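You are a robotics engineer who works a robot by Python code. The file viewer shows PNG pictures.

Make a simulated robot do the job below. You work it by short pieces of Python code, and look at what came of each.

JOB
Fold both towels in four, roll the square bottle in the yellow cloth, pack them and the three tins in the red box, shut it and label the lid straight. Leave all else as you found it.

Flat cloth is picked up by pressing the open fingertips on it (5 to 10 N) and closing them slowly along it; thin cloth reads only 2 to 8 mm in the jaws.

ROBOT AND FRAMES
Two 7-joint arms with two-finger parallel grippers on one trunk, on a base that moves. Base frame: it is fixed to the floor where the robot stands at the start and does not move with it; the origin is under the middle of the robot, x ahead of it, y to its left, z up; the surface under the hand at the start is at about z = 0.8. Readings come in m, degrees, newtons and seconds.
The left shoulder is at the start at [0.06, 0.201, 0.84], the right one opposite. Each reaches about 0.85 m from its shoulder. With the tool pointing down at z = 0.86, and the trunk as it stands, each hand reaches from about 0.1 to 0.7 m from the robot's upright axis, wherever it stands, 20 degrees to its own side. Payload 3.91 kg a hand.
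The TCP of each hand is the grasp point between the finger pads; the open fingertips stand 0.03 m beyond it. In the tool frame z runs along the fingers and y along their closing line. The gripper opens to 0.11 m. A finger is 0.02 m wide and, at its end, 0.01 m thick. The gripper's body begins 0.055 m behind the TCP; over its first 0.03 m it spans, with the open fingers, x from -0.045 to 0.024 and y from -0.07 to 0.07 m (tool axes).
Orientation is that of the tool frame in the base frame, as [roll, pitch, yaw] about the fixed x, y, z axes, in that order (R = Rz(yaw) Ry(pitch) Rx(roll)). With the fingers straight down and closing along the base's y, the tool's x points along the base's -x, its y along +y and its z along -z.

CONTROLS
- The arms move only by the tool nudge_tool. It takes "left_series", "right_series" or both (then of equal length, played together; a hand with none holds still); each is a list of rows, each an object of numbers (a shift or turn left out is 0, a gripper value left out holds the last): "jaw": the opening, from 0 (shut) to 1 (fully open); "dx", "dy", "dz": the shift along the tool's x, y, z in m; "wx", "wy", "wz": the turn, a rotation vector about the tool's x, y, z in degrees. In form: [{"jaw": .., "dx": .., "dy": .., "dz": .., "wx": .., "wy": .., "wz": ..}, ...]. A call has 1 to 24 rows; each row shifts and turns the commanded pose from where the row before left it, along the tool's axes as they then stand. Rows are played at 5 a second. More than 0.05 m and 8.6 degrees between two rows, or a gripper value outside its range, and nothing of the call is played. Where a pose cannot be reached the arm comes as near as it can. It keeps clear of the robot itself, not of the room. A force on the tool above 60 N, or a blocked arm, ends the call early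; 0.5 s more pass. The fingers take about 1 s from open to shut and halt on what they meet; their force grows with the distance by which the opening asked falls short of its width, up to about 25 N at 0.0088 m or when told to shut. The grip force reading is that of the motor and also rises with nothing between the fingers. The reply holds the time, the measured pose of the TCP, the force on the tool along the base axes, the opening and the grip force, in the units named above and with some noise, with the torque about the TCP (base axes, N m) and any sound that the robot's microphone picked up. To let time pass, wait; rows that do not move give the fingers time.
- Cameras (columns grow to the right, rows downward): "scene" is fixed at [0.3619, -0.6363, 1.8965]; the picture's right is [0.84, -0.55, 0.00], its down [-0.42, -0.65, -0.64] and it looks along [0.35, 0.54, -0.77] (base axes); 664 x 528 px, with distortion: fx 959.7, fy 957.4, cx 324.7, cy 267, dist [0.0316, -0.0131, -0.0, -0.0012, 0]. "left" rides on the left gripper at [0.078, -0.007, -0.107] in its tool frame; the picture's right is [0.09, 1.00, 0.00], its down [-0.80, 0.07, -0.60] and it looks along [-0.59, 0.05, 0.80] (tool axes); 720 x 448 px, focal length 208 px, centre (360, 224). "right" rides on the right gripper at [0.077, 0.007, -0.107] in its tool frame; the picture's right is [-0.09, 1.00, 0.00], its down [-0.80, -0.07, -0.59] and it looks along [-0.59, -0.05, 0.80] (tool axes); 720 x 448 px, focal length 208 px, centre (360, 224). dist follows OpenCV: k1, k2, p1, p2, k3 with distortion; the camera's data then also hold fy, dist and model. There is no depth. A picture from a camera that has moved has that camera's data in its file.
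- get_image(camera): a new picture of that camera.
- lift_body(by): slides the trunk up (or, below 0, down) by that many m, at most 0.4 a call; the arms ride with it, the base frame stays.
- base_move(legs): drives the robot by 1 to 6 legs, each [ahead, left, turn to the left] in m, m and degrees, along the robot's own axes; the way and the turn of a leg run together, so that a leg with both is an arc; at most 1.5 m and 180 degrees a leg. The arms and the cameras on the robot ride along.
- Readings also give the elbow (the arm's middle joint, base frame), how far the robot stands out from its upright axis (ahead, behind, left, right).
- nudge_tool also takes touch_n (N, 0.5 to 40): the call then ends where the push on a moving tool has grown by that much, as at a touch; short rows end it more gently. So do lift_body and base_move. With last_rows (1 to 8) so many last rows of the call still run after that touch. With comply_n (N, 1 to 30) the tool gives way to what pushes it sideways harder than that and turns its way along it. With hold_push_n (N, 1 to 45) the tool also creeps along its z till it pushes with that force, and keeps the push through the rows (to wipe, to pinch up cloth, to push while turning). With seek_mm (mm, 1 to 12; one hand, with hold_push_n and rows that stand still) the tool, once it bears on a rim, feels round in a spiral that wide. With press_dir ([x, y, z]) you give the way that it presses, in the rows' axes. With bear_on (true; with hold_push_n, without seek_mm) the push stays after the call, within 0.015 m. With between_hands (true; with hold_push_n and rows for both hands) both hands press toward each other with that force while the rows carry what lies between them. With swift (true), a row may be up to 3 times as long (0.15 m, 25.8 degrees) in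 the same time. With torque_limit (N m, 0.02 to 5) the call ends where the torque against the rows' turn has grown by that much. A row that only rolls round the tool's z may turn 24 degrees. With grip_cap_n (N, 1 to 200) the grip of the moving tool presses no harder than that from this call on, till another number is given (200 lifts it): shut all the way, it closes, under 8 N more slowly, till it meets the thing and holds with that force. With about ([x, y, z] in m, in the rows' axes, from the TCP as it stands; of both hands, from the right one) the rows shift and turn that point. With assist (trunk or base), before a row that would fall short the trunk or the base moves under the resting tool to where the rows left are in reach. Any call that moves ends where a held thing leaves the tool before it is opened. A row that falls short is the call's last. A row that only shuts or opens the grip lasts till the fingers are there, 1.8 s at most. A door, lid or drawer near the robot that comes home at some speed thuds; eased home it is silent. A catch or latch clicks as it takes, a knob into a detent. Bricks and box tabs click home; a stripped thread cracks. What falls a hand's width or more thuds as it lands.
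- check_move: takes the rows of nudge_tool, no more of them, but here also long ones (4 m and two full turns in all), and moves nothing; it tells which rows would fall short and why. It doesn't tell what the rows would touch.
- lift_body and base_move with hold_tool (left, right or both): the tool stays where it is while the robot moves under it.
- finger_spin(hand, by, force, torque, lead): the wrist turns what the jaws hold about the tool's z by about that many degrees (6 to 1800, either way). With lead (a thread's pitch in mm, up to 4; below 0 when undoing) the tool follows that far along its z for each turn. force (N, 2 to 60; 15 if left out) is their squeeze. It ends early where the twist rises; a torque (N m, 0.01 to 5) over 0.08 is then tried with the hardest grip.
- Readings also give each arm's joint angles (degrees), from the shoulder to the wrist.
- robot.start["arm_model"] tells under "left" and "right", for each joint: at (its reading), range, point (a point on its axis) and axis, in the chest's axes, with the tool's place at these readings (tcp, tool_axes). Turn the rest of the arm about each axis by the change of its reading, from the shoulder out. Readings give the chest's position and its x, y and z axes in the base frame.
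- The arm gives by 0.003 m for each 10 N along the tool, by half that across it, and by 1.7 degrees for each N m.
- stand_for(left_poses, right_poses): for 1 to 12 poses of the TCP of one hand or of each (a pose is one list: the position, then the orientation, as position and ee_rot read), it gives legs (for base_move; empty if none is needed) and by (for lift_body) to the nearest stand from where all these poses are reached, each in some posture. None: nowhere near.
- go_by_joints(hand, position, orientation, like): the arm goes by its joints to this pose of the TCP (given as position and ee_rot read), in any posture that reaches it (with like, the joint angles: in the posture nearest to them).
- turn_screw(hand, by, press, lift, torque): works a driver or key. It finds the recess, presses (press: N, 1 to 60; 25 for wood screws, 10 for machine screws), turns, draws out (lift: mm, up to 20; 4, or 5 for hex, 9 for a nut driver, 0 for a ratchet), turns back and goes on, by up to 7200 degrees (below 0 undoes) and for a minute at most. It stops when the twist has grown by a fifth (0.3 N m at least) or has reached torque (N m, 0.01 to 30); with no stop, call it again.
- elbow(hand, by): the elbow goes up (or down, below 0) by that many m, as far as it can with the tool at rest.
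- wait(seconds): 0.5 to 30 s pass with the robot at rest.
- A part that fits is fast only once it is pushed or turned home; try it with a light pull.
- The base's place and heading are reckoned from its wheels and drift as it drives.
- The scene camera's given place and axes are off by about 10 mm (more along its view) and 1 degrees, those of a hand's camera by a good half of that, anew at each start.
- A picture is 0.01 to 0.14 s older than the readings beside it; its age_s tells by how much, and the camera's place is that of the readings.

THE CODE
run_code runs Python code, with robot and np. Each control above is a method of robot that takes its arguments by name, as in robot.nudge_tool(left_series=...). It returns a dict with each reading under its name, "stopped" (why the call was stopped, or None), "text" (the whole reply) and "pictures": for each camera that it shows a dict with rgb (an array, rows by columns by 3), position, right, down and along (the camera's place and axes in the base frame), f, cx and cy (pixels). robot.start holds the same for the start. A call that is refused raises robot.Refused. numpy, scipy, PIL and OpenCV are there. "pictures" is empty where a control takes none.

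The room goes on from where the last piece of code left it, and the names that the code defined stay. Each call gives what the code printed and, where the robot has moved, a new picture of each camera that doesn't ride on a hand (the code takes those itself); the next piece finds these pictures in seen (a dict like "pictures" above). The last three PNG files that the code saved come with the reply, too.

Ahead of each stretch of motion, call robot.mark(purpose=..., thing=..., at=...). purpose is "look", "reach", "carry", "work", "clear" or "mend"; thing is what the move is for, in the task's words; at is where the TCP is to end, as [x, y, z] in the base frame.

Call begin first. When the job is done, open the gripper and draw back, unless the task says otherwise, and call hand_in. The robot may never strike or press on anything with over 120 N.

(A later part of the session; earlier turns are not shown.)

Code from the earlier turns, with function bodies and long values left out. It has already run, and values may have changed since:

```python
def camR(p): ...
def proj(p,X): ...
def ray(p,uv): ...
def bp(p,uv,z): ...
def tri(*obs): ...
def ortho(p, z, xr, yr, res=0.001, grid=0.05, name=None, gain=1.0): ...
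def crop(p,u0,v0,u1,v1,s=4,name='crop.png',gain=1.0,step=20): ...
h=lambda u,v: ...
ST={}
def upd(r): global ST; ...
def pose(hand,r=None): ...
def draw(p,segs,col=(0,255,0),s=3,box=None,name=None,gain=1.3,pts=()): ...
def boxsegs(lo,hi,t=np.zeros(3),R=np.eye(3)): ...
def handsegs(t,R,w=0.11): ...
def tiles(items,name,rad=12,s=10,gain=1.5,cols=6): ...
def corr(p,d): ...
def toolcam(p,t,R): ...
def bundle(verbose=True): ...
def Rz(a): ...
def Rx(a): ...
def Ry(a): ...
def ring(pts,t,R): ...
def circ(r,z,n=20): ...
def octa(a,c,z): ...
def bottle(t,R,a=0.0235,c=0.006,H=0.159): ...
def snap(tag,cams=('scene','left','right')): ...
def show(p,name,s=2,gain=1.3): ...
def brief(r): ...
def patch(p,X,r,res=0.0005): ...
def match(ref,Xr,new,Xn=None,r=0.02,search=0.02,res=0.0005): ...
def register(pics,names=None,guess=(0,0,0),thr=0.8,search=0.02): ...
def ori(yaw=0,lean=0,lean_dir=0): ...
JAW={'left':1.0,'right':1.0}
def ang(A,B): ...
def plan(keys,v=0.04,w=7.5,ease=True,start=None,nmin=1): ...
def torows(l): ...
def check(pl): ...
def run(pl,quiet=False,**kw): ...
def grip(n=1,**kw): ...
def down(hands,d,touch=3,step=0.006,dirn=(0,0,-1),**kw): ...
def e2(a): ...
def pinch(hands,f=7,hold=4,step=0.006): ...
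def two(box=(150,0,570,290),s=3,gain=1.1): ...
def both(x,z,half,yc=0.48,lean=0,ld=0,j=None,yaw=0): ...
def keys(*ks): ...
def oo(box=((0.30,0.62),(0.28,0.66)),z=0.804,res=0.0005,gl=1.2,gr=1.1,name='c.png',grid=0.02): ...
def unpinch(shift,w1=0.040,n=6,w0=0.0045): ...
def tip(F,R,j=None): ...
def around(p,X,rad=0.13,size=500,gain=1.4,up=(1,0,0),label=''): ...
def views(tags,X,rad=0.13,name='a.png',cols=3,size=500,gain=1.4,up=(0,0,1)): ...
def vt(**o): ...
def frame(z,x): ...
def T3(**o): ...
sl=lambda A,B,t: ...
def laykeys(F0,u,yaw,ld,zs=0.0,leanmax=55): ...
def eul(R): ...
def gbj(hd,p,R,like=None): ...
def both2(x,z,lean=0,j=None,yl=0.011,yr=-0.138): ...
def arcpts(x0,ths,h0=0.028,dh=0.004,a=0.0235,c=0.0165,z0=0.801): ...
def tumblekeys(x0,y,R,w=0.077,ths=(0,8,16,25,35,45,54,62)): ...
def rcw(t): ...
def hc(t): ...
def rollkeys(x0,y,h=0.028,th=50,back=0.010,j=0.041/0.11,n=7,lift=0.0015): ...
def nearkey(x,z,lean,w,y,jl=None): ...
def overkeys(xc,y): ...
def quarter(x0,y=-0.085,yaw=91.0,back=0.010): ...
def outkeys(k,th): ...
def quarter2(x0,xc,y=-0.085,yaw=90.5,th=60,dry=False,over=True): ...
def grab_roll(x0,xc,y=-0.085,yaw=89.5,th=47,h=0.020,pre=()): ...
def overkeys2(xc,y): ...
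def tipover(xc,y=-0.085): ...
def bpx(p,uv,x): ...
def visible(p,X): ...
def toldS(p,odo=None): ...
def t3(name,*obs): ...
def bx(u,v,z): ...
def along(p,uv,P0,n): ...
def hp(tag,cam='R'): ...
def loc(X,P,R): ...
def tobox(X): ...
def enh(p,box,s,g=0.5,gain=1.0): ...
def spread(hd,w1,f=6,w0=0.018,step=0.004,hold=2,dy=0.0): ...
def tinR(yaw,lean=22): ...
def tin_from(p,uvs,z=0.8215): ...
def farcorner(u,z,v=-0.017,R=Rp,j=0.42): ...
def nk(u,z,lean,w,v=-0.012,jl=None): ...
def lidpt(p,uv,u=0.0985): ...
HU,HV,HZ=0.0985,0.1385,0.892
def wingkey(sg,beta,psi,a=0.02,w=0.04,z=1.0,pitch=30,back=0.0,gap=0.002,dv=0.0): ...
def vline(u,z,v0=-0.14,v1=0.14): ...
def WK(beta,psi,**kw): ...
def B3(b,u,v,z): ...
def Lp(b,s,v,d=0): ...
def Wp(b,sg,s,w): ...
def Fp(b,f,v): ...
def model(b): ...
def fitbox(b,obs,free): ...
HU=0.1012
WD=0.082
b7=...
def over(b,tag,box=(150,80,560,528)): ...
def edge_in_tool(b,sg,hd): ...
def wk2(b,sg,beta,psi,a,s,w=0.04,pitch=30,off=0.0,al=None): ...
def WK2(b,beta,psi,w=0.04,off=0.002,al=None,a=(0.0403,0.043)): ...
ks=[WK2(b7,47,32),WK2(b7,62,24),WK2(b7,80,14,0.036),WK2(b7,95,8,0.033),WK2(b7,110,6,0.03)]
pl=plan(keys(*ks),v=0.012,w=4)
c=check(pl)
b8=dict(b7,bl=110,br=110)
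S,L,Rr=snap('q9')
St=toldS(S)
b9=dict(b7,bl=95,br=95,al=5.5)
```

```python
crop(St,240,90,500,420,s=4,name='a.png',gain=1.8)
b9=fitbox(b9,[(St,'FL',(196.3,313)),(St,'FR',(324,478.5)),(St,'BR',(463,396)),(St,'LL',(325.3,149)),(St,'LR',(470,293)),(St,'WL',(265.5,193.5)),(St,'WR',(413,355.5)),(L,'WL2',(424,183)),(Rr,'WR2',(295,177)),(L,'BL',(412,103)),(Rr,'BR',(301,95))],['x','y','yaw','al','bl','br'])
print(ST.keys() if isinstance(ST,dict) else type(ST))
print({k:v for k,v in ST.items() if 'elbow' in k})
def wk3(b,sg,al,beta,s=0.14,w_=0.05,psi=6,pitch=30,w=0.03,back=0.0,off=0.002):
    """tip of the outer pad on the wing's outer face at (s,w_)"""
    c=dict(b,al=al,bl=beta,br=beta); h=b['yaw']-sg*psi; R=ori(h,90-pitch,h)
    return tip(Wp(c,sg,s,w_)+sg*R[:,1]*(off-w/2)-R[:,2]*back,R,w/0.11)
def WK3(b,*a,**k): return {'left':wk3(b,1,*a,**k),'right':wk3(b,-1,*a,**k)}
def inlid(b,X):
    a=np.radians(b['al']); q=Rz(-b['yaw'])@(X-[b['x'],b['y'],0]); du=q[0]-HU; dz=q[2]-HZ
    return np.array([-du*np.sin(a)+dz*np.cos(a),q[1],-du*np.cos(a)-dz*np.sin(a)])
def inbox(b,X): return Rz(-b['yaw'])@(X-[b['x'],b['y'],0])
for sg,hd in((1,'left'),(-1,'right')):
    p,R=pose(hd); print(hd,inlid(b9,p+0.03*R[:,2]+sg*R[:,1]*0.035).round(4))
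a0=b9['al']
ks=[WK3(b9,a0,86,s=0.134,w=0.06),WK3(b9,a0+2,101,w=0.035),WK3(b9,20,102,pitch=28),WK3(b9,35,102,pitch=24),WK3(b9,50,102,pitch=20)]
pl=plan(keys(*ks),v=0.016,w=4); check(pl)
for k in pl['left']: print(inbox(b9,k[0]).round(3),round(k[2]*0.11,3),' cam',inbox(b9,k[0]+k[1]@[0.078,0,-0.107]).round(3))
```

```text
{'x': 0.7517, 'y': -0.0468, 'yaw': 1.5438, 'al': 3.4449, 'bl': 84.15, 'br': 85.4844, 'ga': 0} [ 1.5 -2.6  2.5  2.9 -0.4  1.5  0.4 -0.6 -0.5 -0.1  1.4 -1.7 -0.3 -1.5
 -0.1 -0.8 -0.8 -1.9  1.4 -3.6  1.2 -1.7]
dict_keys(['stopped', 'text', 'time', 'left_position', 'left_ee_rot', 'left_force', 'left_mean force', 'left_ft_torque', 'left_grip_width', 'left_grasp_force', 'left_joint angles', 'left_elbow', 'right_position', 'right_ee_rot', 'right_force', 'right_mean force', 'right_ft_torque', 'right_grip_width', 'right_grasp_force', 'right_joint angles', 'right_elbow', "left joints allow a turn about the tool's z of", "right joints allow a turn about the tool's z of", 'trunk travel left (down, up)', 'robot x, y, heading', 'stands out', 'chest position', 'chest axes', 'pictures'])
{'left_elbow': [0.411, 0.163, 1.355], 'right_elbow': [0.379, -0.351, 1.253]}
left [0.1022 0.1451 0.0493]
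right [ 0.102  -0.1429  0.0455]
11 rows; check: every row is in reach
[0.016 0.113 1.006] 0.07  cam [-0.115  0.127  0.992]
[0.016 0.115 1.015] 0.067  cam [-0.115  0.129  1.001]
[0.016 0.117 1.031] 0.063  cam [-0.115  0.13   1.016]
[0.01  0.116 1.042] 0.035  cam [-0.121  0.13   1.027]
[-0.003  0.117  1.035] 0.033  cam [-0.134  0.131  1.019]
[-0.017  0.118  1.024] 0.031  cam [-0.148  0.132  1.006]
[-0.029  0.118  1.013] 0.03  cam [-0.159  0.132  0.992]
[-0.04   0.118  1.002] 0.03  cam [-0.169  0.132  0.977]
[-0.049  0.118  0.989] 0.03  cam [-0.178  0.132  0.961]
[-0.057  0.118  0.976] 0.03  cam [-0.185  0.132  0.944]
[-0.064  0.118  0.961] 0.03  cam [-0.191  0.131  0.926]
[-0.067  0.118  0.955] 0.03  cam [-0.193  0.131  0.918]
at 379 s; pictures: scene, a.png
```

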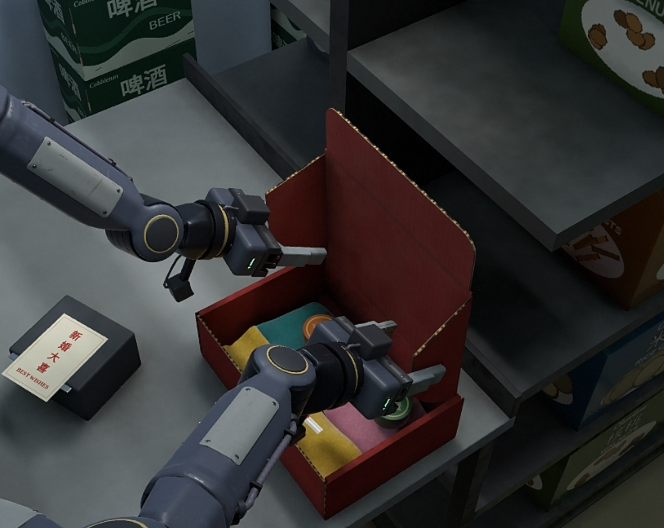

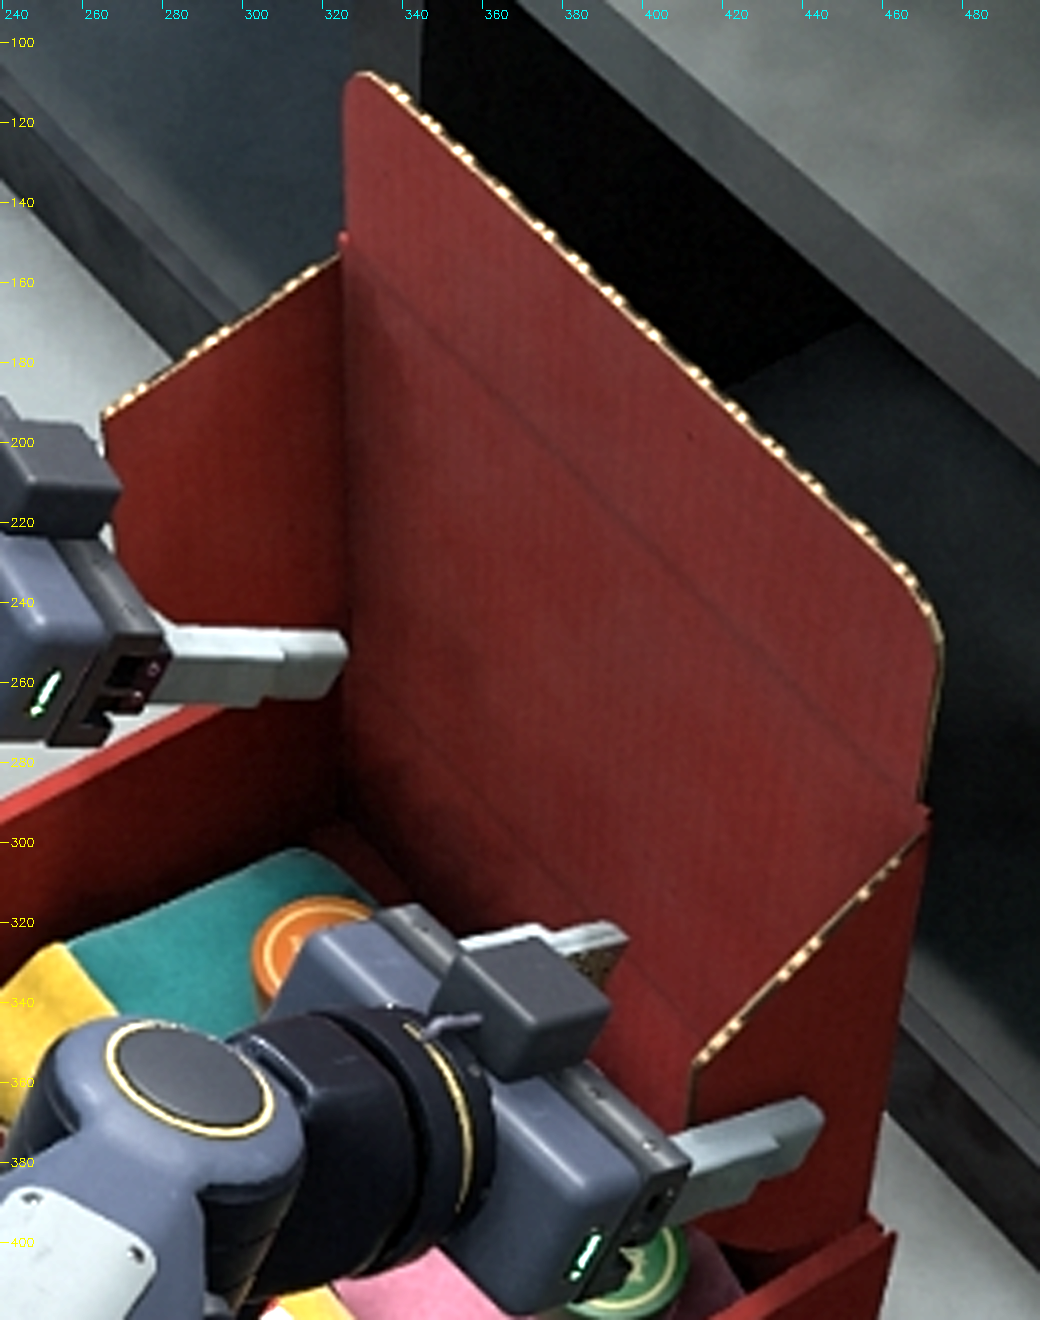

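```python
robot.mark(purpose='work',thing='lid with its wings',at=[float(x) for x in WK3(b9,50,102,pitch=20)['right'][0]])
r=run(plan(keys(WK3(b9,a0,88,s=0.134,w=0.05),WK3(b9,a0+0.5,103,w=0.032)),v=0.010,w=4))
if not r['stopped']:
    r=run(plan(keys(WK3(b9,14,103,pitch=29,w=0.032),WK3(b9,26,103,pitch=26,w=0.032)),v=0.014,w=4))
S,L,Rr=snap('q10'); St=toldS(S)
b10=dict(b9,bl=103,br=103,al=26); over(b10,'q10')
```

```text
t 380.9 stopped: None
  left [0.7646 0.07   1.0434] [-179.9   59.6  176. ] F [-1.6  0.4 -2. ] w 0.0322 g 1.0 q [-52  58 -31  95  60 -22 -35]
  right [ 0.7706 -0.1622  1.0429] [ 179.7   59.8 -172.9] F [-0.1 -1.5 -0.3] w 0.0326 g 0.5 q [ 49  44  51 106  37 -23 -88]
   left joints allow a turn about the tool's z of: [300.0, -300.0] | right joints allow a turn about the tool's z of: [340.0, -230.0] | trunk travel left (down, up): [-0.572, 0.018] | robot x, y, heading: [0.1518, 0.116, -0.4] | chest position: [0.1542, 0.1141, 1.1281]
  miss left [0.4 0.4 0.1] 0.5
  miss right [ 0.2  0.2 -0.4] 0.3
t 382.6 stopped: None
  left [0.7158 0.0687 1.0094] [180.   64.5 175.3] F [-1.5 -0.5 -1.5] w 0.032 g 0.4 q [-51  59 -23 106  46 -39 -20]
  right [ 0.7227 -0.1638  1.0101] [-179.8   64.3 -172.2] F [ 0.7 -1.1  0.6] w 0.0326 g 0.7 q [ 63  54  61 117  17 -33 -83]
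   left joints allow a turn about the tool's z of: [210.0, -290.0] | right joints allow a turn about the tool's z of: [330.0, -220.0] | trunk travel left (down, up): [-0.572, 0.018] | robot x, y, heading: [0.1519, 0.116, -0.4] | chest position: [0.154, 0.1141, 1.1278]
  miss left [-0.5  0.3 -0.2] 0.6
  miss right [0.1 0.  0.5] 0.3
at 383 s; pictures: scene, a.png, b.png, c.png
```

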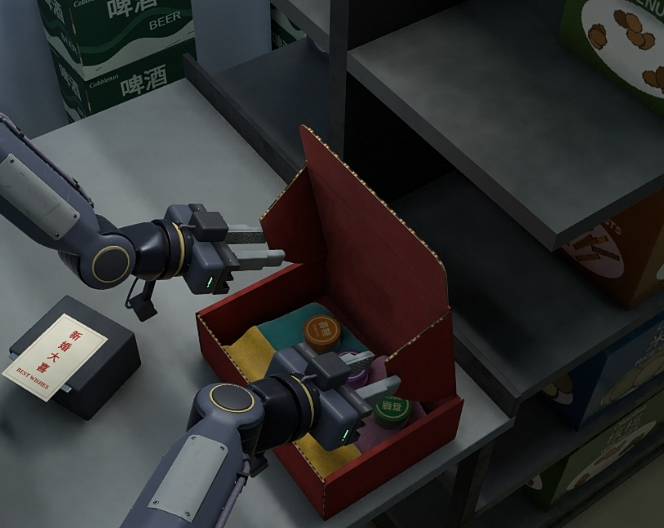

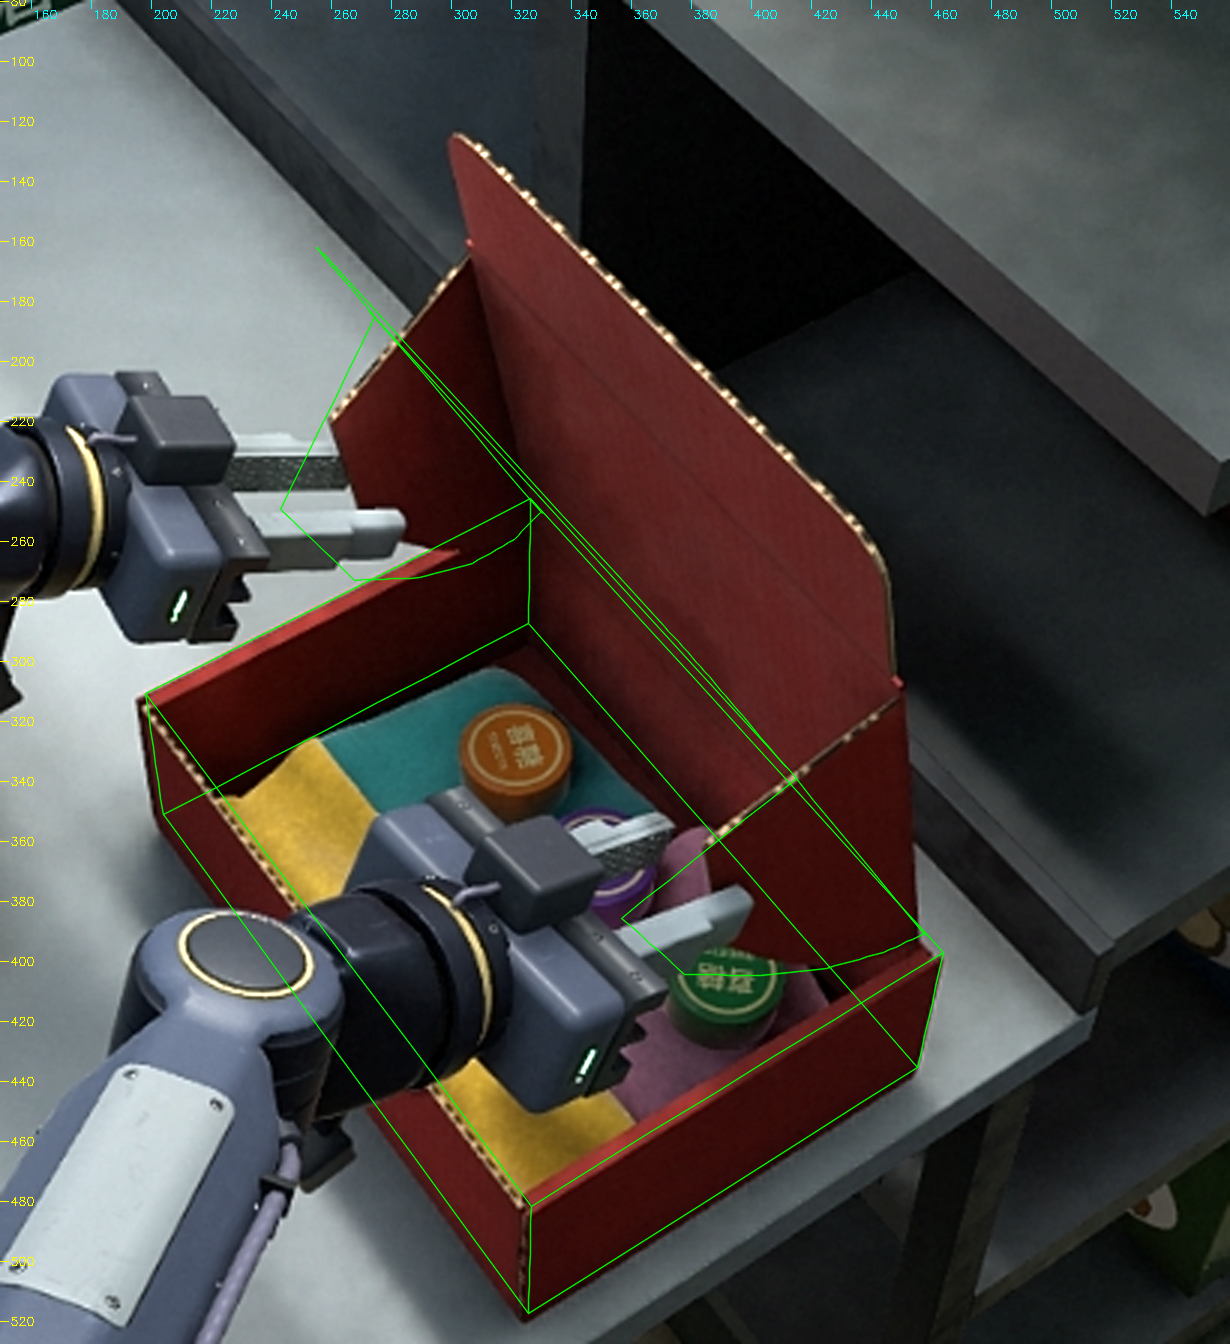

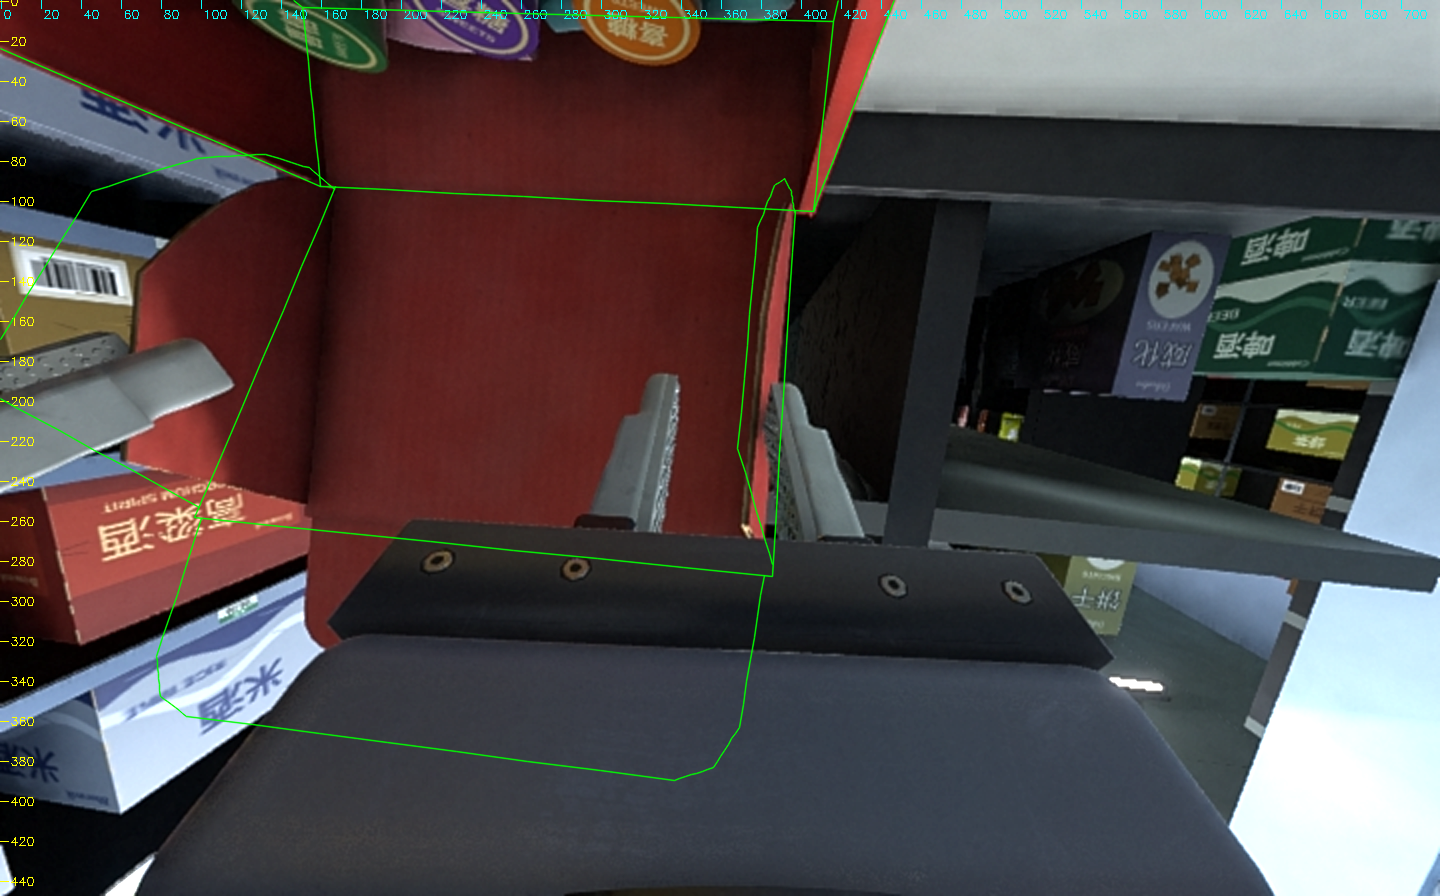

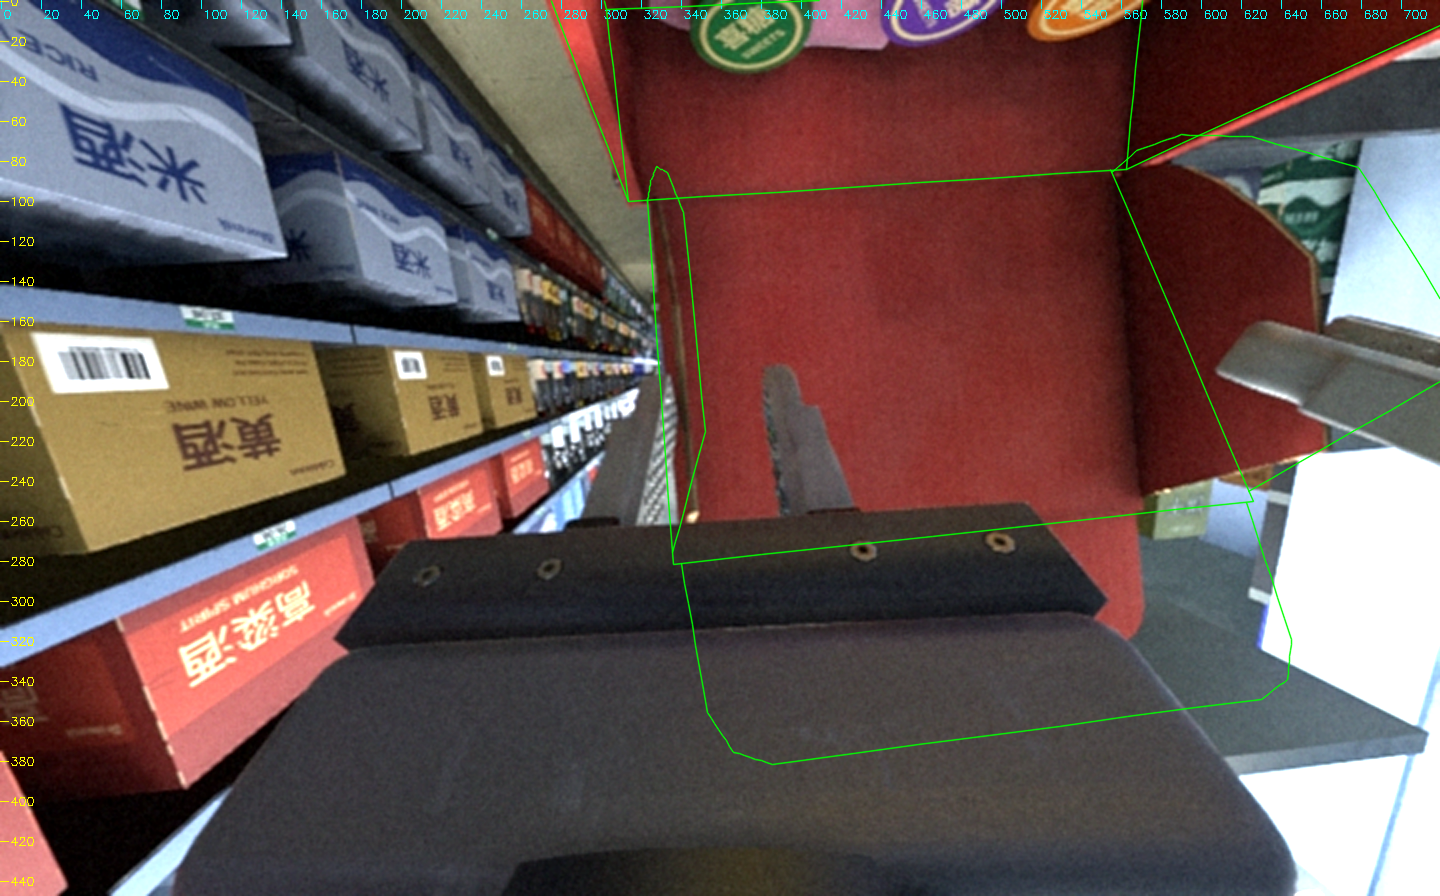

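```python
b10=fitbox(b9,[(St,'LL',(306,160.5)),(St,'LR',(448.5,307)),(St,'WL',(260,218.5)),(St,'WR',(385.5,361)),(L,'WR2',(68.5,136)),(L,'WL',(372.5,265)),(Rr,'WL2',(658,130)),(Rr,'WR',(346,258.5))],['al','bl','br'])
for sg,hd in((1,'left'),(-1,'right')):
    p,R=pose(hd); print(hd,inlid(b10,p+0.03*R[:,2]+sg*R[:,1]*0.016).round(4))
def wk4(b,sg,al,rel,w,s=0.125,w_=0.058,beta=94,off=0.0,back=0.0,lat=0.0):
    """hand parallel to the wing; rel = pitch + lid angle; outer pad 'off' outside the wing's face (or centred if w==0)"""
    c=dict(b,al=al,bl=beta,br=beta)
    P=Wp(c,sg,s,w_); es=Wp(c,sg,s+1,w_)-P; ew=Wp(c,sg,s,w_+1)-P; a=np.radians(rel)
    z=-(es*np.sin(a)+ew*np.cos(a)); x=-es*np.cos(a)+ew*np.sin(a); R=frame(z,x)
    return tip(P+sg*R[:,1]*((off-w/2 if w>0 else 0)+lat)-R[:,2]*back,R,w/0.11)
def WK4(b,*a,**k): return {'left':wk4(b,1,*a,**k),'right':wk4(b,-1,*a,**k)}
k1=WK4(b10,7,52,0.014,off=0.007)
ks=[k1]+[WK4(b10,al,52+(al-7)*0.2,0) for al in (7,20,35,50)]
pl=plan(keys(*ks),v=0.016,w=4); check(pl)
for k in pl['left']: print(inbox(b9,k[0]).round(3),np.round(eul(k[1])),round(k[2]*0.11,3),' cam',inbox(b9,k[0]+k[1]@[0.078,0,-0.107]).round(3),'wrist',inbox(b9,k[0]-0.205*k[1][:,2]).round(3))
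```

```text
{'x': 0.7517, 'y': -0.0468, 'yaw': 1.5438, 'al': 11.7553, 'bl': 97.3777, 'br': 97.3801, 'ga': 0} [ 0.1 -0.8 -0.3 -0.1  0.4 -1.8  0.5 -0.6  1.3  1.3  4.6 -5.7 -4.7 -3.1
 -2.3 -6.1]
left [0.1237 0.1294 0.0818]
right [ 0.1242 -0.1292  0.0811]
16 rows; check: every row is in reach
[-0.033  0.116  1.009] [180.  65. 175.] 0.032  cam [-0.162  0.131  0.985] wrist [-0.217  0.137  1.098]
[-0.026  0.119  1.013] [-180.   63.  177.] 0.03  cam [-0.156  0.131  0.993] wrist [-0.207  0.137  1.107]
[-0.014  0.124  1.019] [-179.   59.  179.] 0.027  cam [-0.146  0.132  1.006] wrist [-0.19   0.136  1.124]
[-0.005  0.128  1.024] [-179.   56. -179.] 0.024  cam [-0.138  0.132  1.019] wrist [-0.175  0.135  1.138]
[0.001 0.131 1.027] [-179.   53. -178.] 0.021  cam [-0.131  0.131  1.03 ] wrist [-0.162  0.132  1.151]
[0.005 0.132 1.029] [-179.   49. -176.] 0.018  cam [-0.127  0.129  1.04 ] wrist [-0.15   0.129  1.163]
[0.007 0.133 1.03 ] [-179.   46. -174.] 0.015  cam [-0.124  0.125  1.048] wrist [-0.14   0.126  1.173]
[0.004 0.133 1.028] [-179.   48. -174.] 0.0  cam [-0.127  0.124  1.042] wrist [-0.147  0.125  1.166]
[-0.008  0.133  1.018] [-178.   51. -173.] 0.0  cam [-0.14   0.124  1.024] wrist [-0.168  0.125  1.146]
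[-0.02   0.133  1.007] [-178.   55. -173.] 0.0  cam [-0.152  0.124  1.005] wrist [-0.188  0.125  1.125]
[-0.029  0.133  0.997] [-177.   59. -172.] 0.0  cam [-0.16   0.125  0.986] wrist [-0.204  0.125  1.103]
[-0.037  0.133  0.987] [-176.   63. -171.] 0.0  cam [-0.167  0.125  0.967] wrist [-0.219  0.125  1.081]
[-0.044  0.133  0.976] [-174.   66. -170.] 0.0  cam [-0.173  0.125  0.947] wrist [-0.232  0.126  1.058]
[-0.05   0.133  0.964] [-173.   70. -168.] 0.0  cam [-0.177  0.125  0.927] wrist [-0.243  0.126  1.034]
[-0.055  0.133  0.952] [-170.   74. -166.] 0.0  cam [-0.179  0.125  0.907] wrist [-0.252  0.126  1.009]
[-0.06   0.133  0.939] [-166.   77. -162.] 0.0  cam [-0.181  0.125  0.886] wrist [-0.26   0.126  0.983]
[-0.061  0.133  0.934] [-164.   79. -160.] 0.0  cam [-0.181  0.125  0.877] wrist [-0.263  0.126  0.971]
at 383 s; pictures: scene
```

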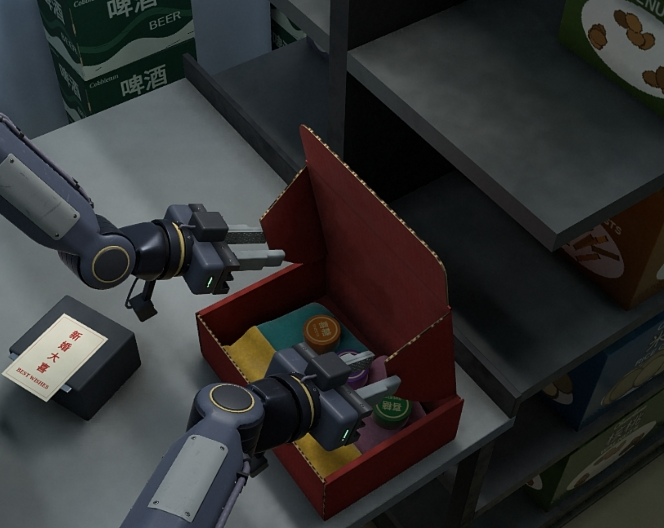

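```python
kA=WK4(b10,4,42,0.028,off=-0.002); kB=WK4(b10,1.5,48,0.016,off=0.008)
pl=plan(keys(kA,kB),v=0.014,w=5); c=check(pl)
for k in pl['left']: print(inlid(dict(b10,al=5),k[0]+0.03*k[1][:,2]+k[1][:,1]*k[2]*0.055).round(3),round(k[2]*0.11,3))
robot.mark(purpose='mend',thing='wings of the lid',at=[float(x) for x in kB['right'][0]])
r=run(pl)
S,L,Rr=snap('q11'); St=toldS(S)
over(dict(b10,al=3,bl=88,br=88),'q11')
```

```text
7 rows; check: every row is in reach
[0.113 0.129 0.096] 0.032
[0.115 0.13  0.088] 0.031
[0.119 0.13  0.075] 0.03
[0.122 0.131 0.065] 0.029
[0.125 0.132 0.058] 0.029
[0.127 0.133 0.054] 0.025
[0.128 0.139 0.051] 0.019
[0.128 0.142 0.051] 0.016
t 384.5 stopped: None
  left [0.7674 0.0861 1.0372] [-179.8   43.5 -174.3] F [-1.6 -0.5 -1.2] w 0.0158 g 0.2 q [-42  55 -18  84 116 -30 -94]
  right [ 0.7753 -0.1792  1.0368] [-179.8   43.5  177.7] F [ 0.1 -0.5 -0.1] w 0.0163 g 0.5 q [  37   40   41   97   85  -30 -120]
   left joints allow a turn about the tool's z of: [80.0, -290.0] | right joints allow a turn about the tool's z of: [350.0, -50.0] | trunk travel left (down, up): [-0.572, 0.018] | robot x, y, heading: [0.1518, 0.116, -0.4] | chest position: [0.1543, 0.1142, 1.1285]
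  miss left [-0.2 -0.6 -0. ] 0.0
  miss right [ 0.6  0.1 -0.4] 0.3
at 384 s; pictures: scene, a.png, b.png, c.png
```

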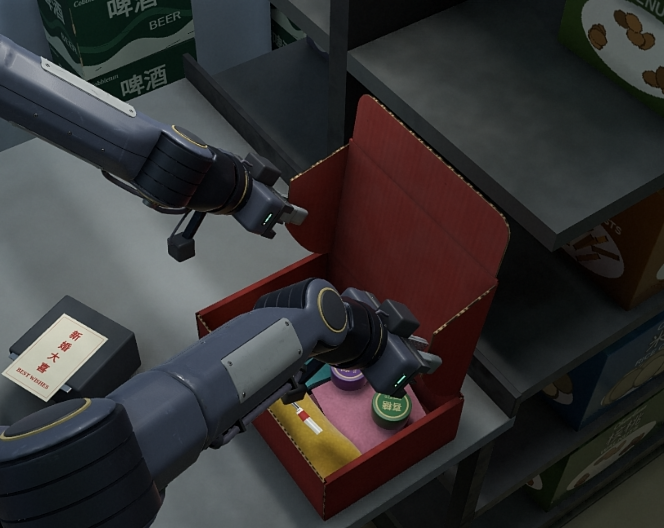

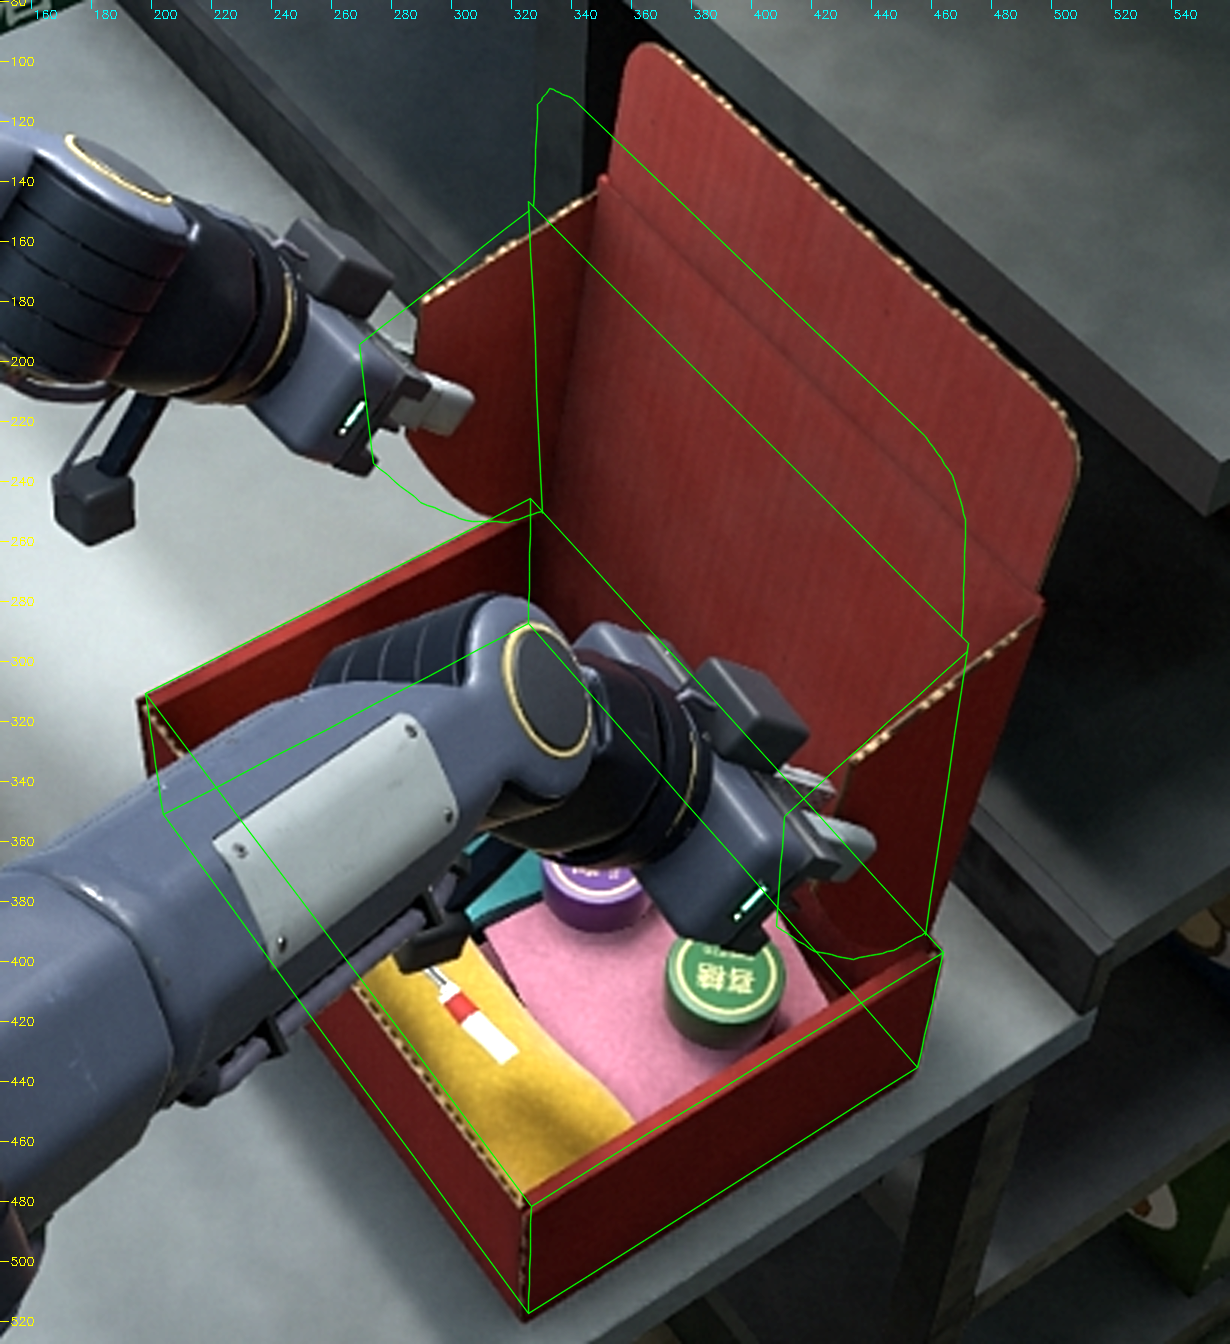

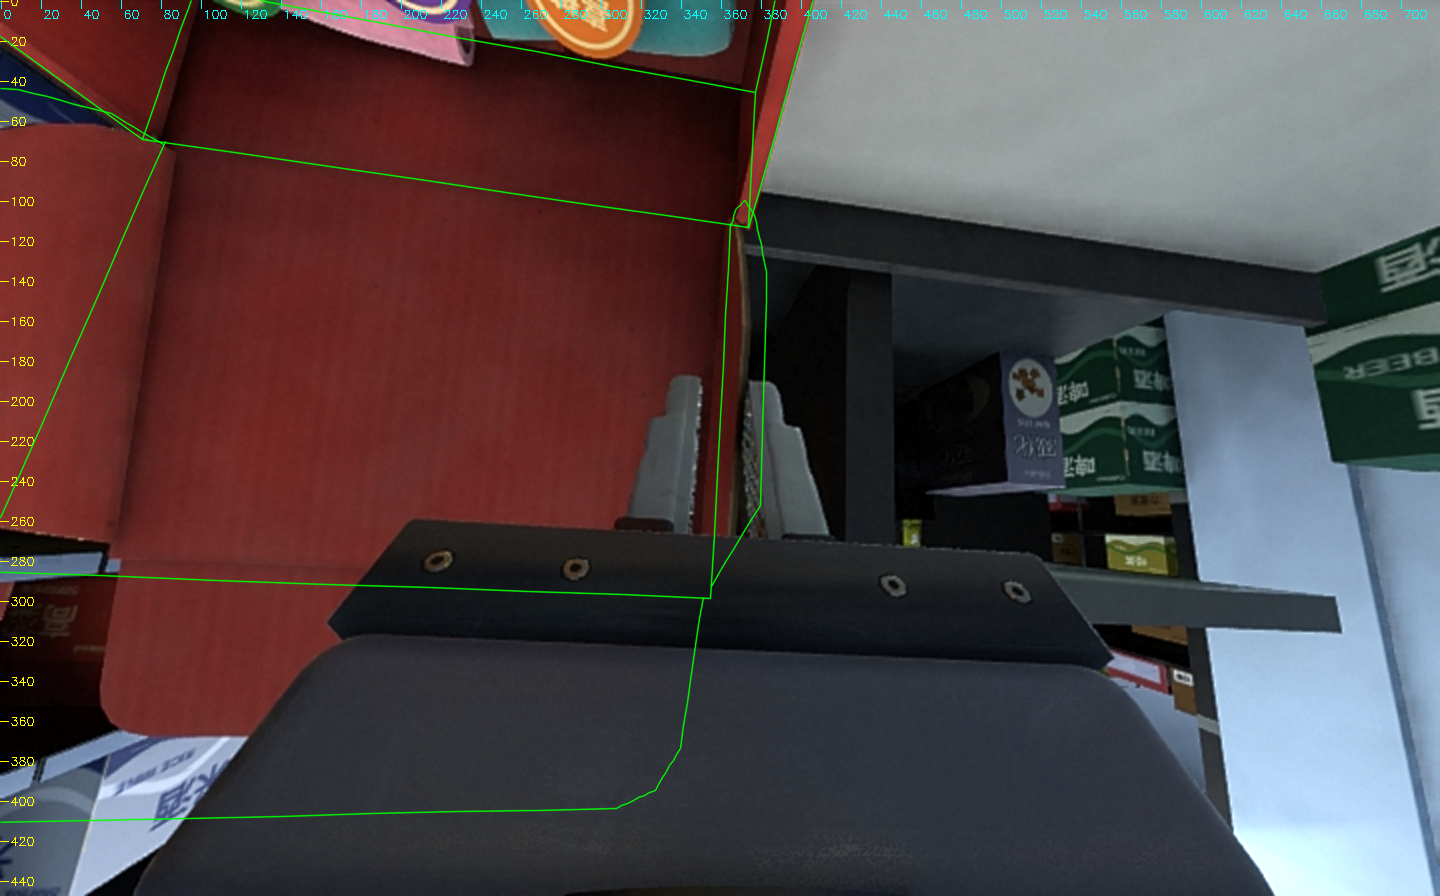

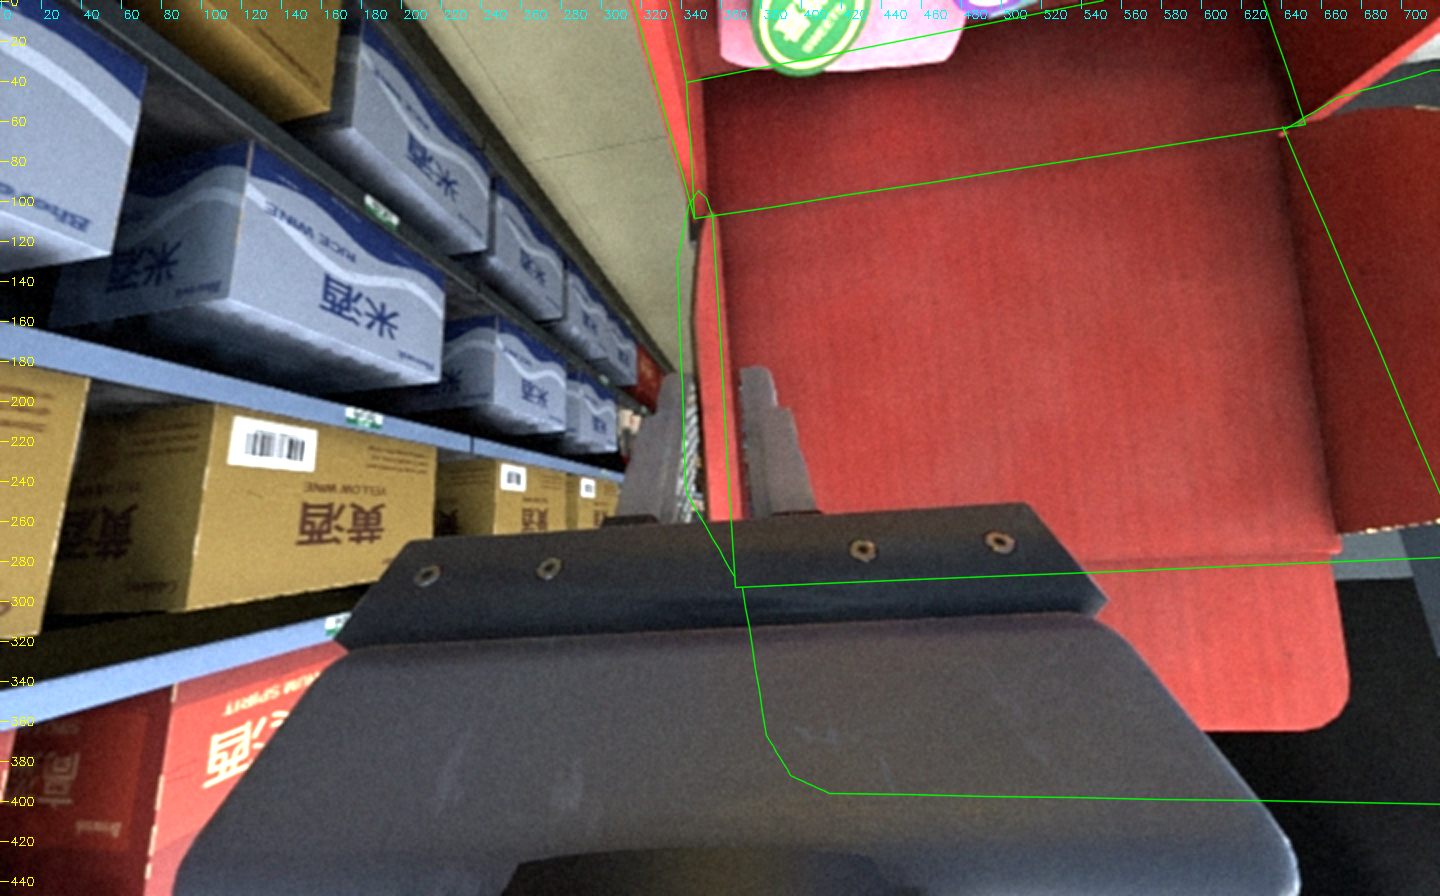

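```python
b11=fitbox(b10,[(St,'LL',(350.5,139)),(St,'LR',(497,280.5)),(St,'WL',(290.5,180)),(St,'WR',(433.5,333)),(L,'LR',(54,283)),(Rr,'LL',(668,274.5))],['al','bl','br'])
for sg,hd in((1,'left'),(-1,'right')):
    p,R=pose(hd); print(hd,[inlid(b11,p+0.03*R[:,2]+sg*R[:,1]*0.008+e*R[:,0]).round(4) for e in(0,-0.01,0.01)])
draw(St,model(b11),s=4,box=(240,80,520,420),name='a.png',gain=1.6)
crop(L,320,100,420,280,s=6,name='b.png',gain=1.8); crop(Rr,300,100,400,280,s=6,name='c.png',gain=1.5)
```

```text
{'x': 0.7517, 'y': -0.0468, 'yaw': 1.5438, 'al': -6.8975, 'bl': 91.0913, 'br': 87.3622, 'ga': 0} [-0.7 -1.1 -2.  -1.4  1.  -1.   1.  -1.  -1.4 -3.8  0.2 -1.9]
left [array([0.1151, 0.1418, 0.0762]), array([0.1228, 0.1424, 0.0699]), array([0.1074, 0.1413, 0.0826])]
right [array([ 0.1148, -0.1424,  0.0754]), array([ 0.1225, -0.1429,  0.0691]), array([ 0.1071, -0.1419,  0.0818])]
at 384 s; pictures: a.png, b.png, c.png
```

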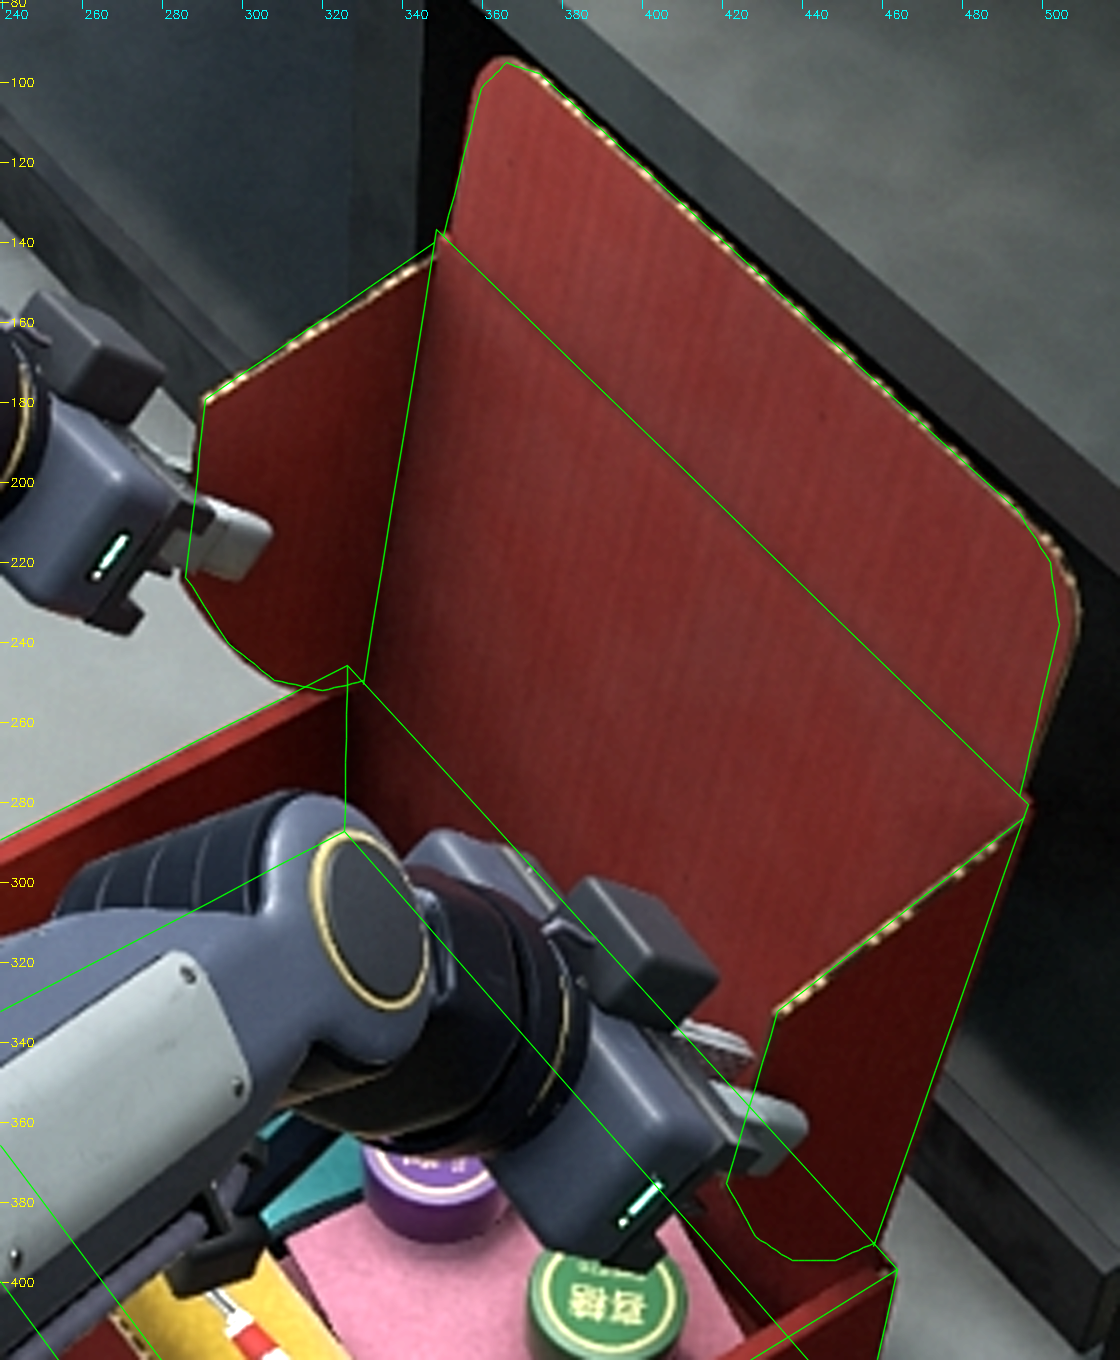

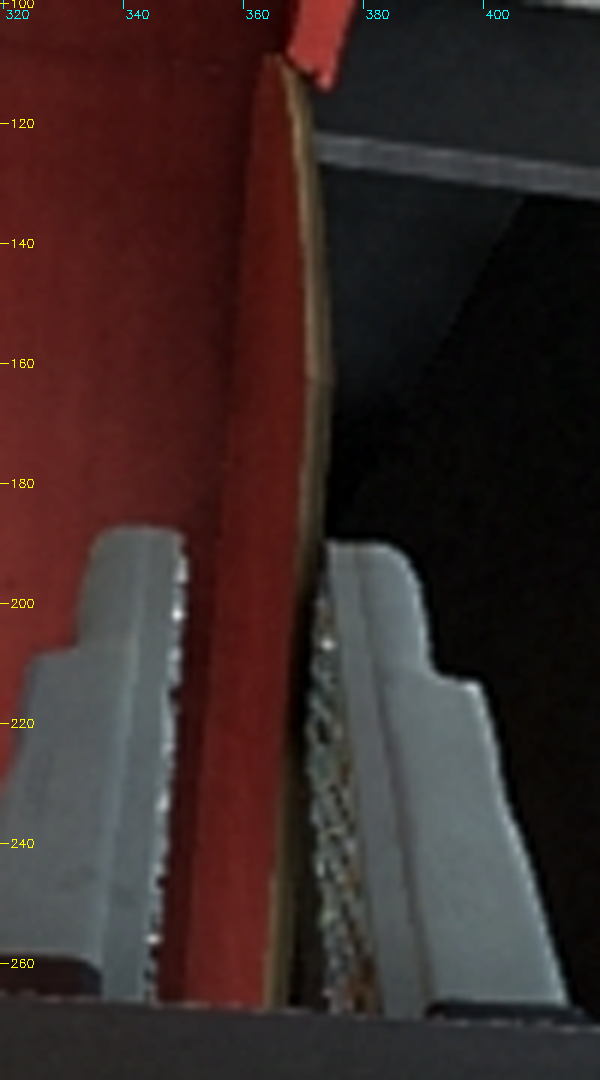

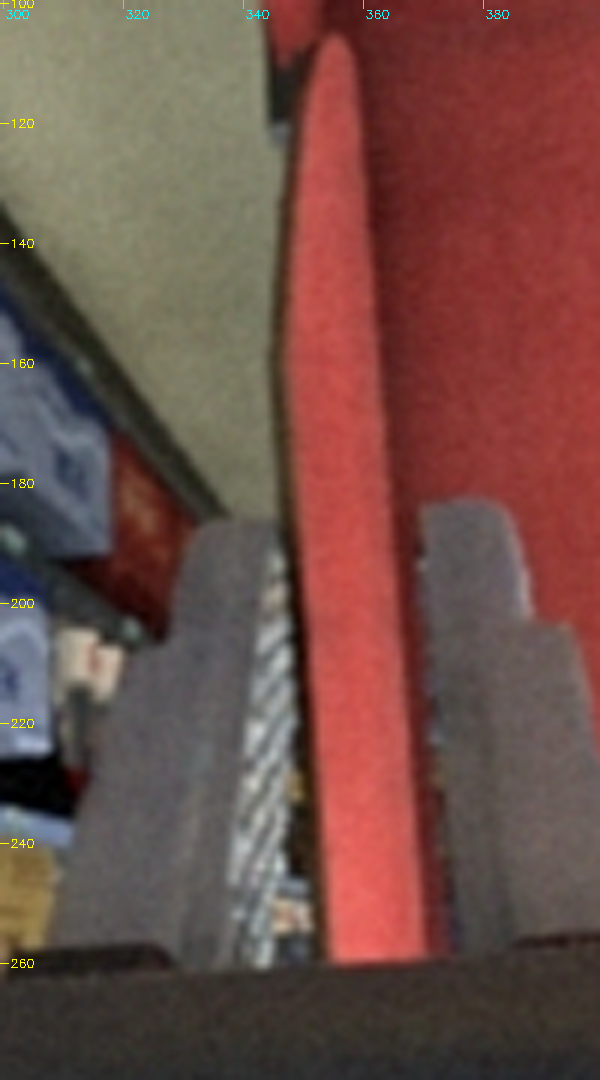

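```python
ks={}
for hd in('left','right'):
    p,R=pose(hd); ks[hd]=[(p+R[:,2]*0.016+[0.002,0,0],R,JAW[hd])]
robot.mark(purpose='reach',thing='wings of the lid',at=[float(x) for x in ks['right'][0][0]])
r=run(plan(ks,v=0.01),quiet=True)
if not r['stopped']: r=grip(left=0.0,right=0.0,grip_cap_n=8)
S,L,Rr=snap('q12'); St=toldS(S)
draw(St,model(b11),s=4,box=(240,80,520,420),name='a.png',gain=1.6)
show(L,'b.png',2,1.6); show(Rr,'c.png',2,1.5)
```

```text
t 387.6 stopped: None
  left [0.781  0.0875 1.0255] [ 179.8   43.5 -175.1] F [-1.2 -1.9  1.8] w 0.0028 g 8.0 q [-40  57 -17  82 116 -29 -95]
  right [ 0.7877 -0.1792  1.025 ] [179.9  43.4 177.8] F [-1.   1.4  0.9] w 0.0029 g 8.8 q [  36   42   40   94   85  -30 -121]
   left joints allow a turn about the tool's z of: [80.0, -300.0] | right joints allow a turn about the tool's z of: [300.0, -50.0] | trunk travel left (down, up): [-0.572, 0.018] | robot x, y, heading: [0.1518, 0.116, -0.4] | chest position: [0.1541, 0.1144, 1.1286]
at 388 s; pictures: scene, a.png, b.png, c.png
```

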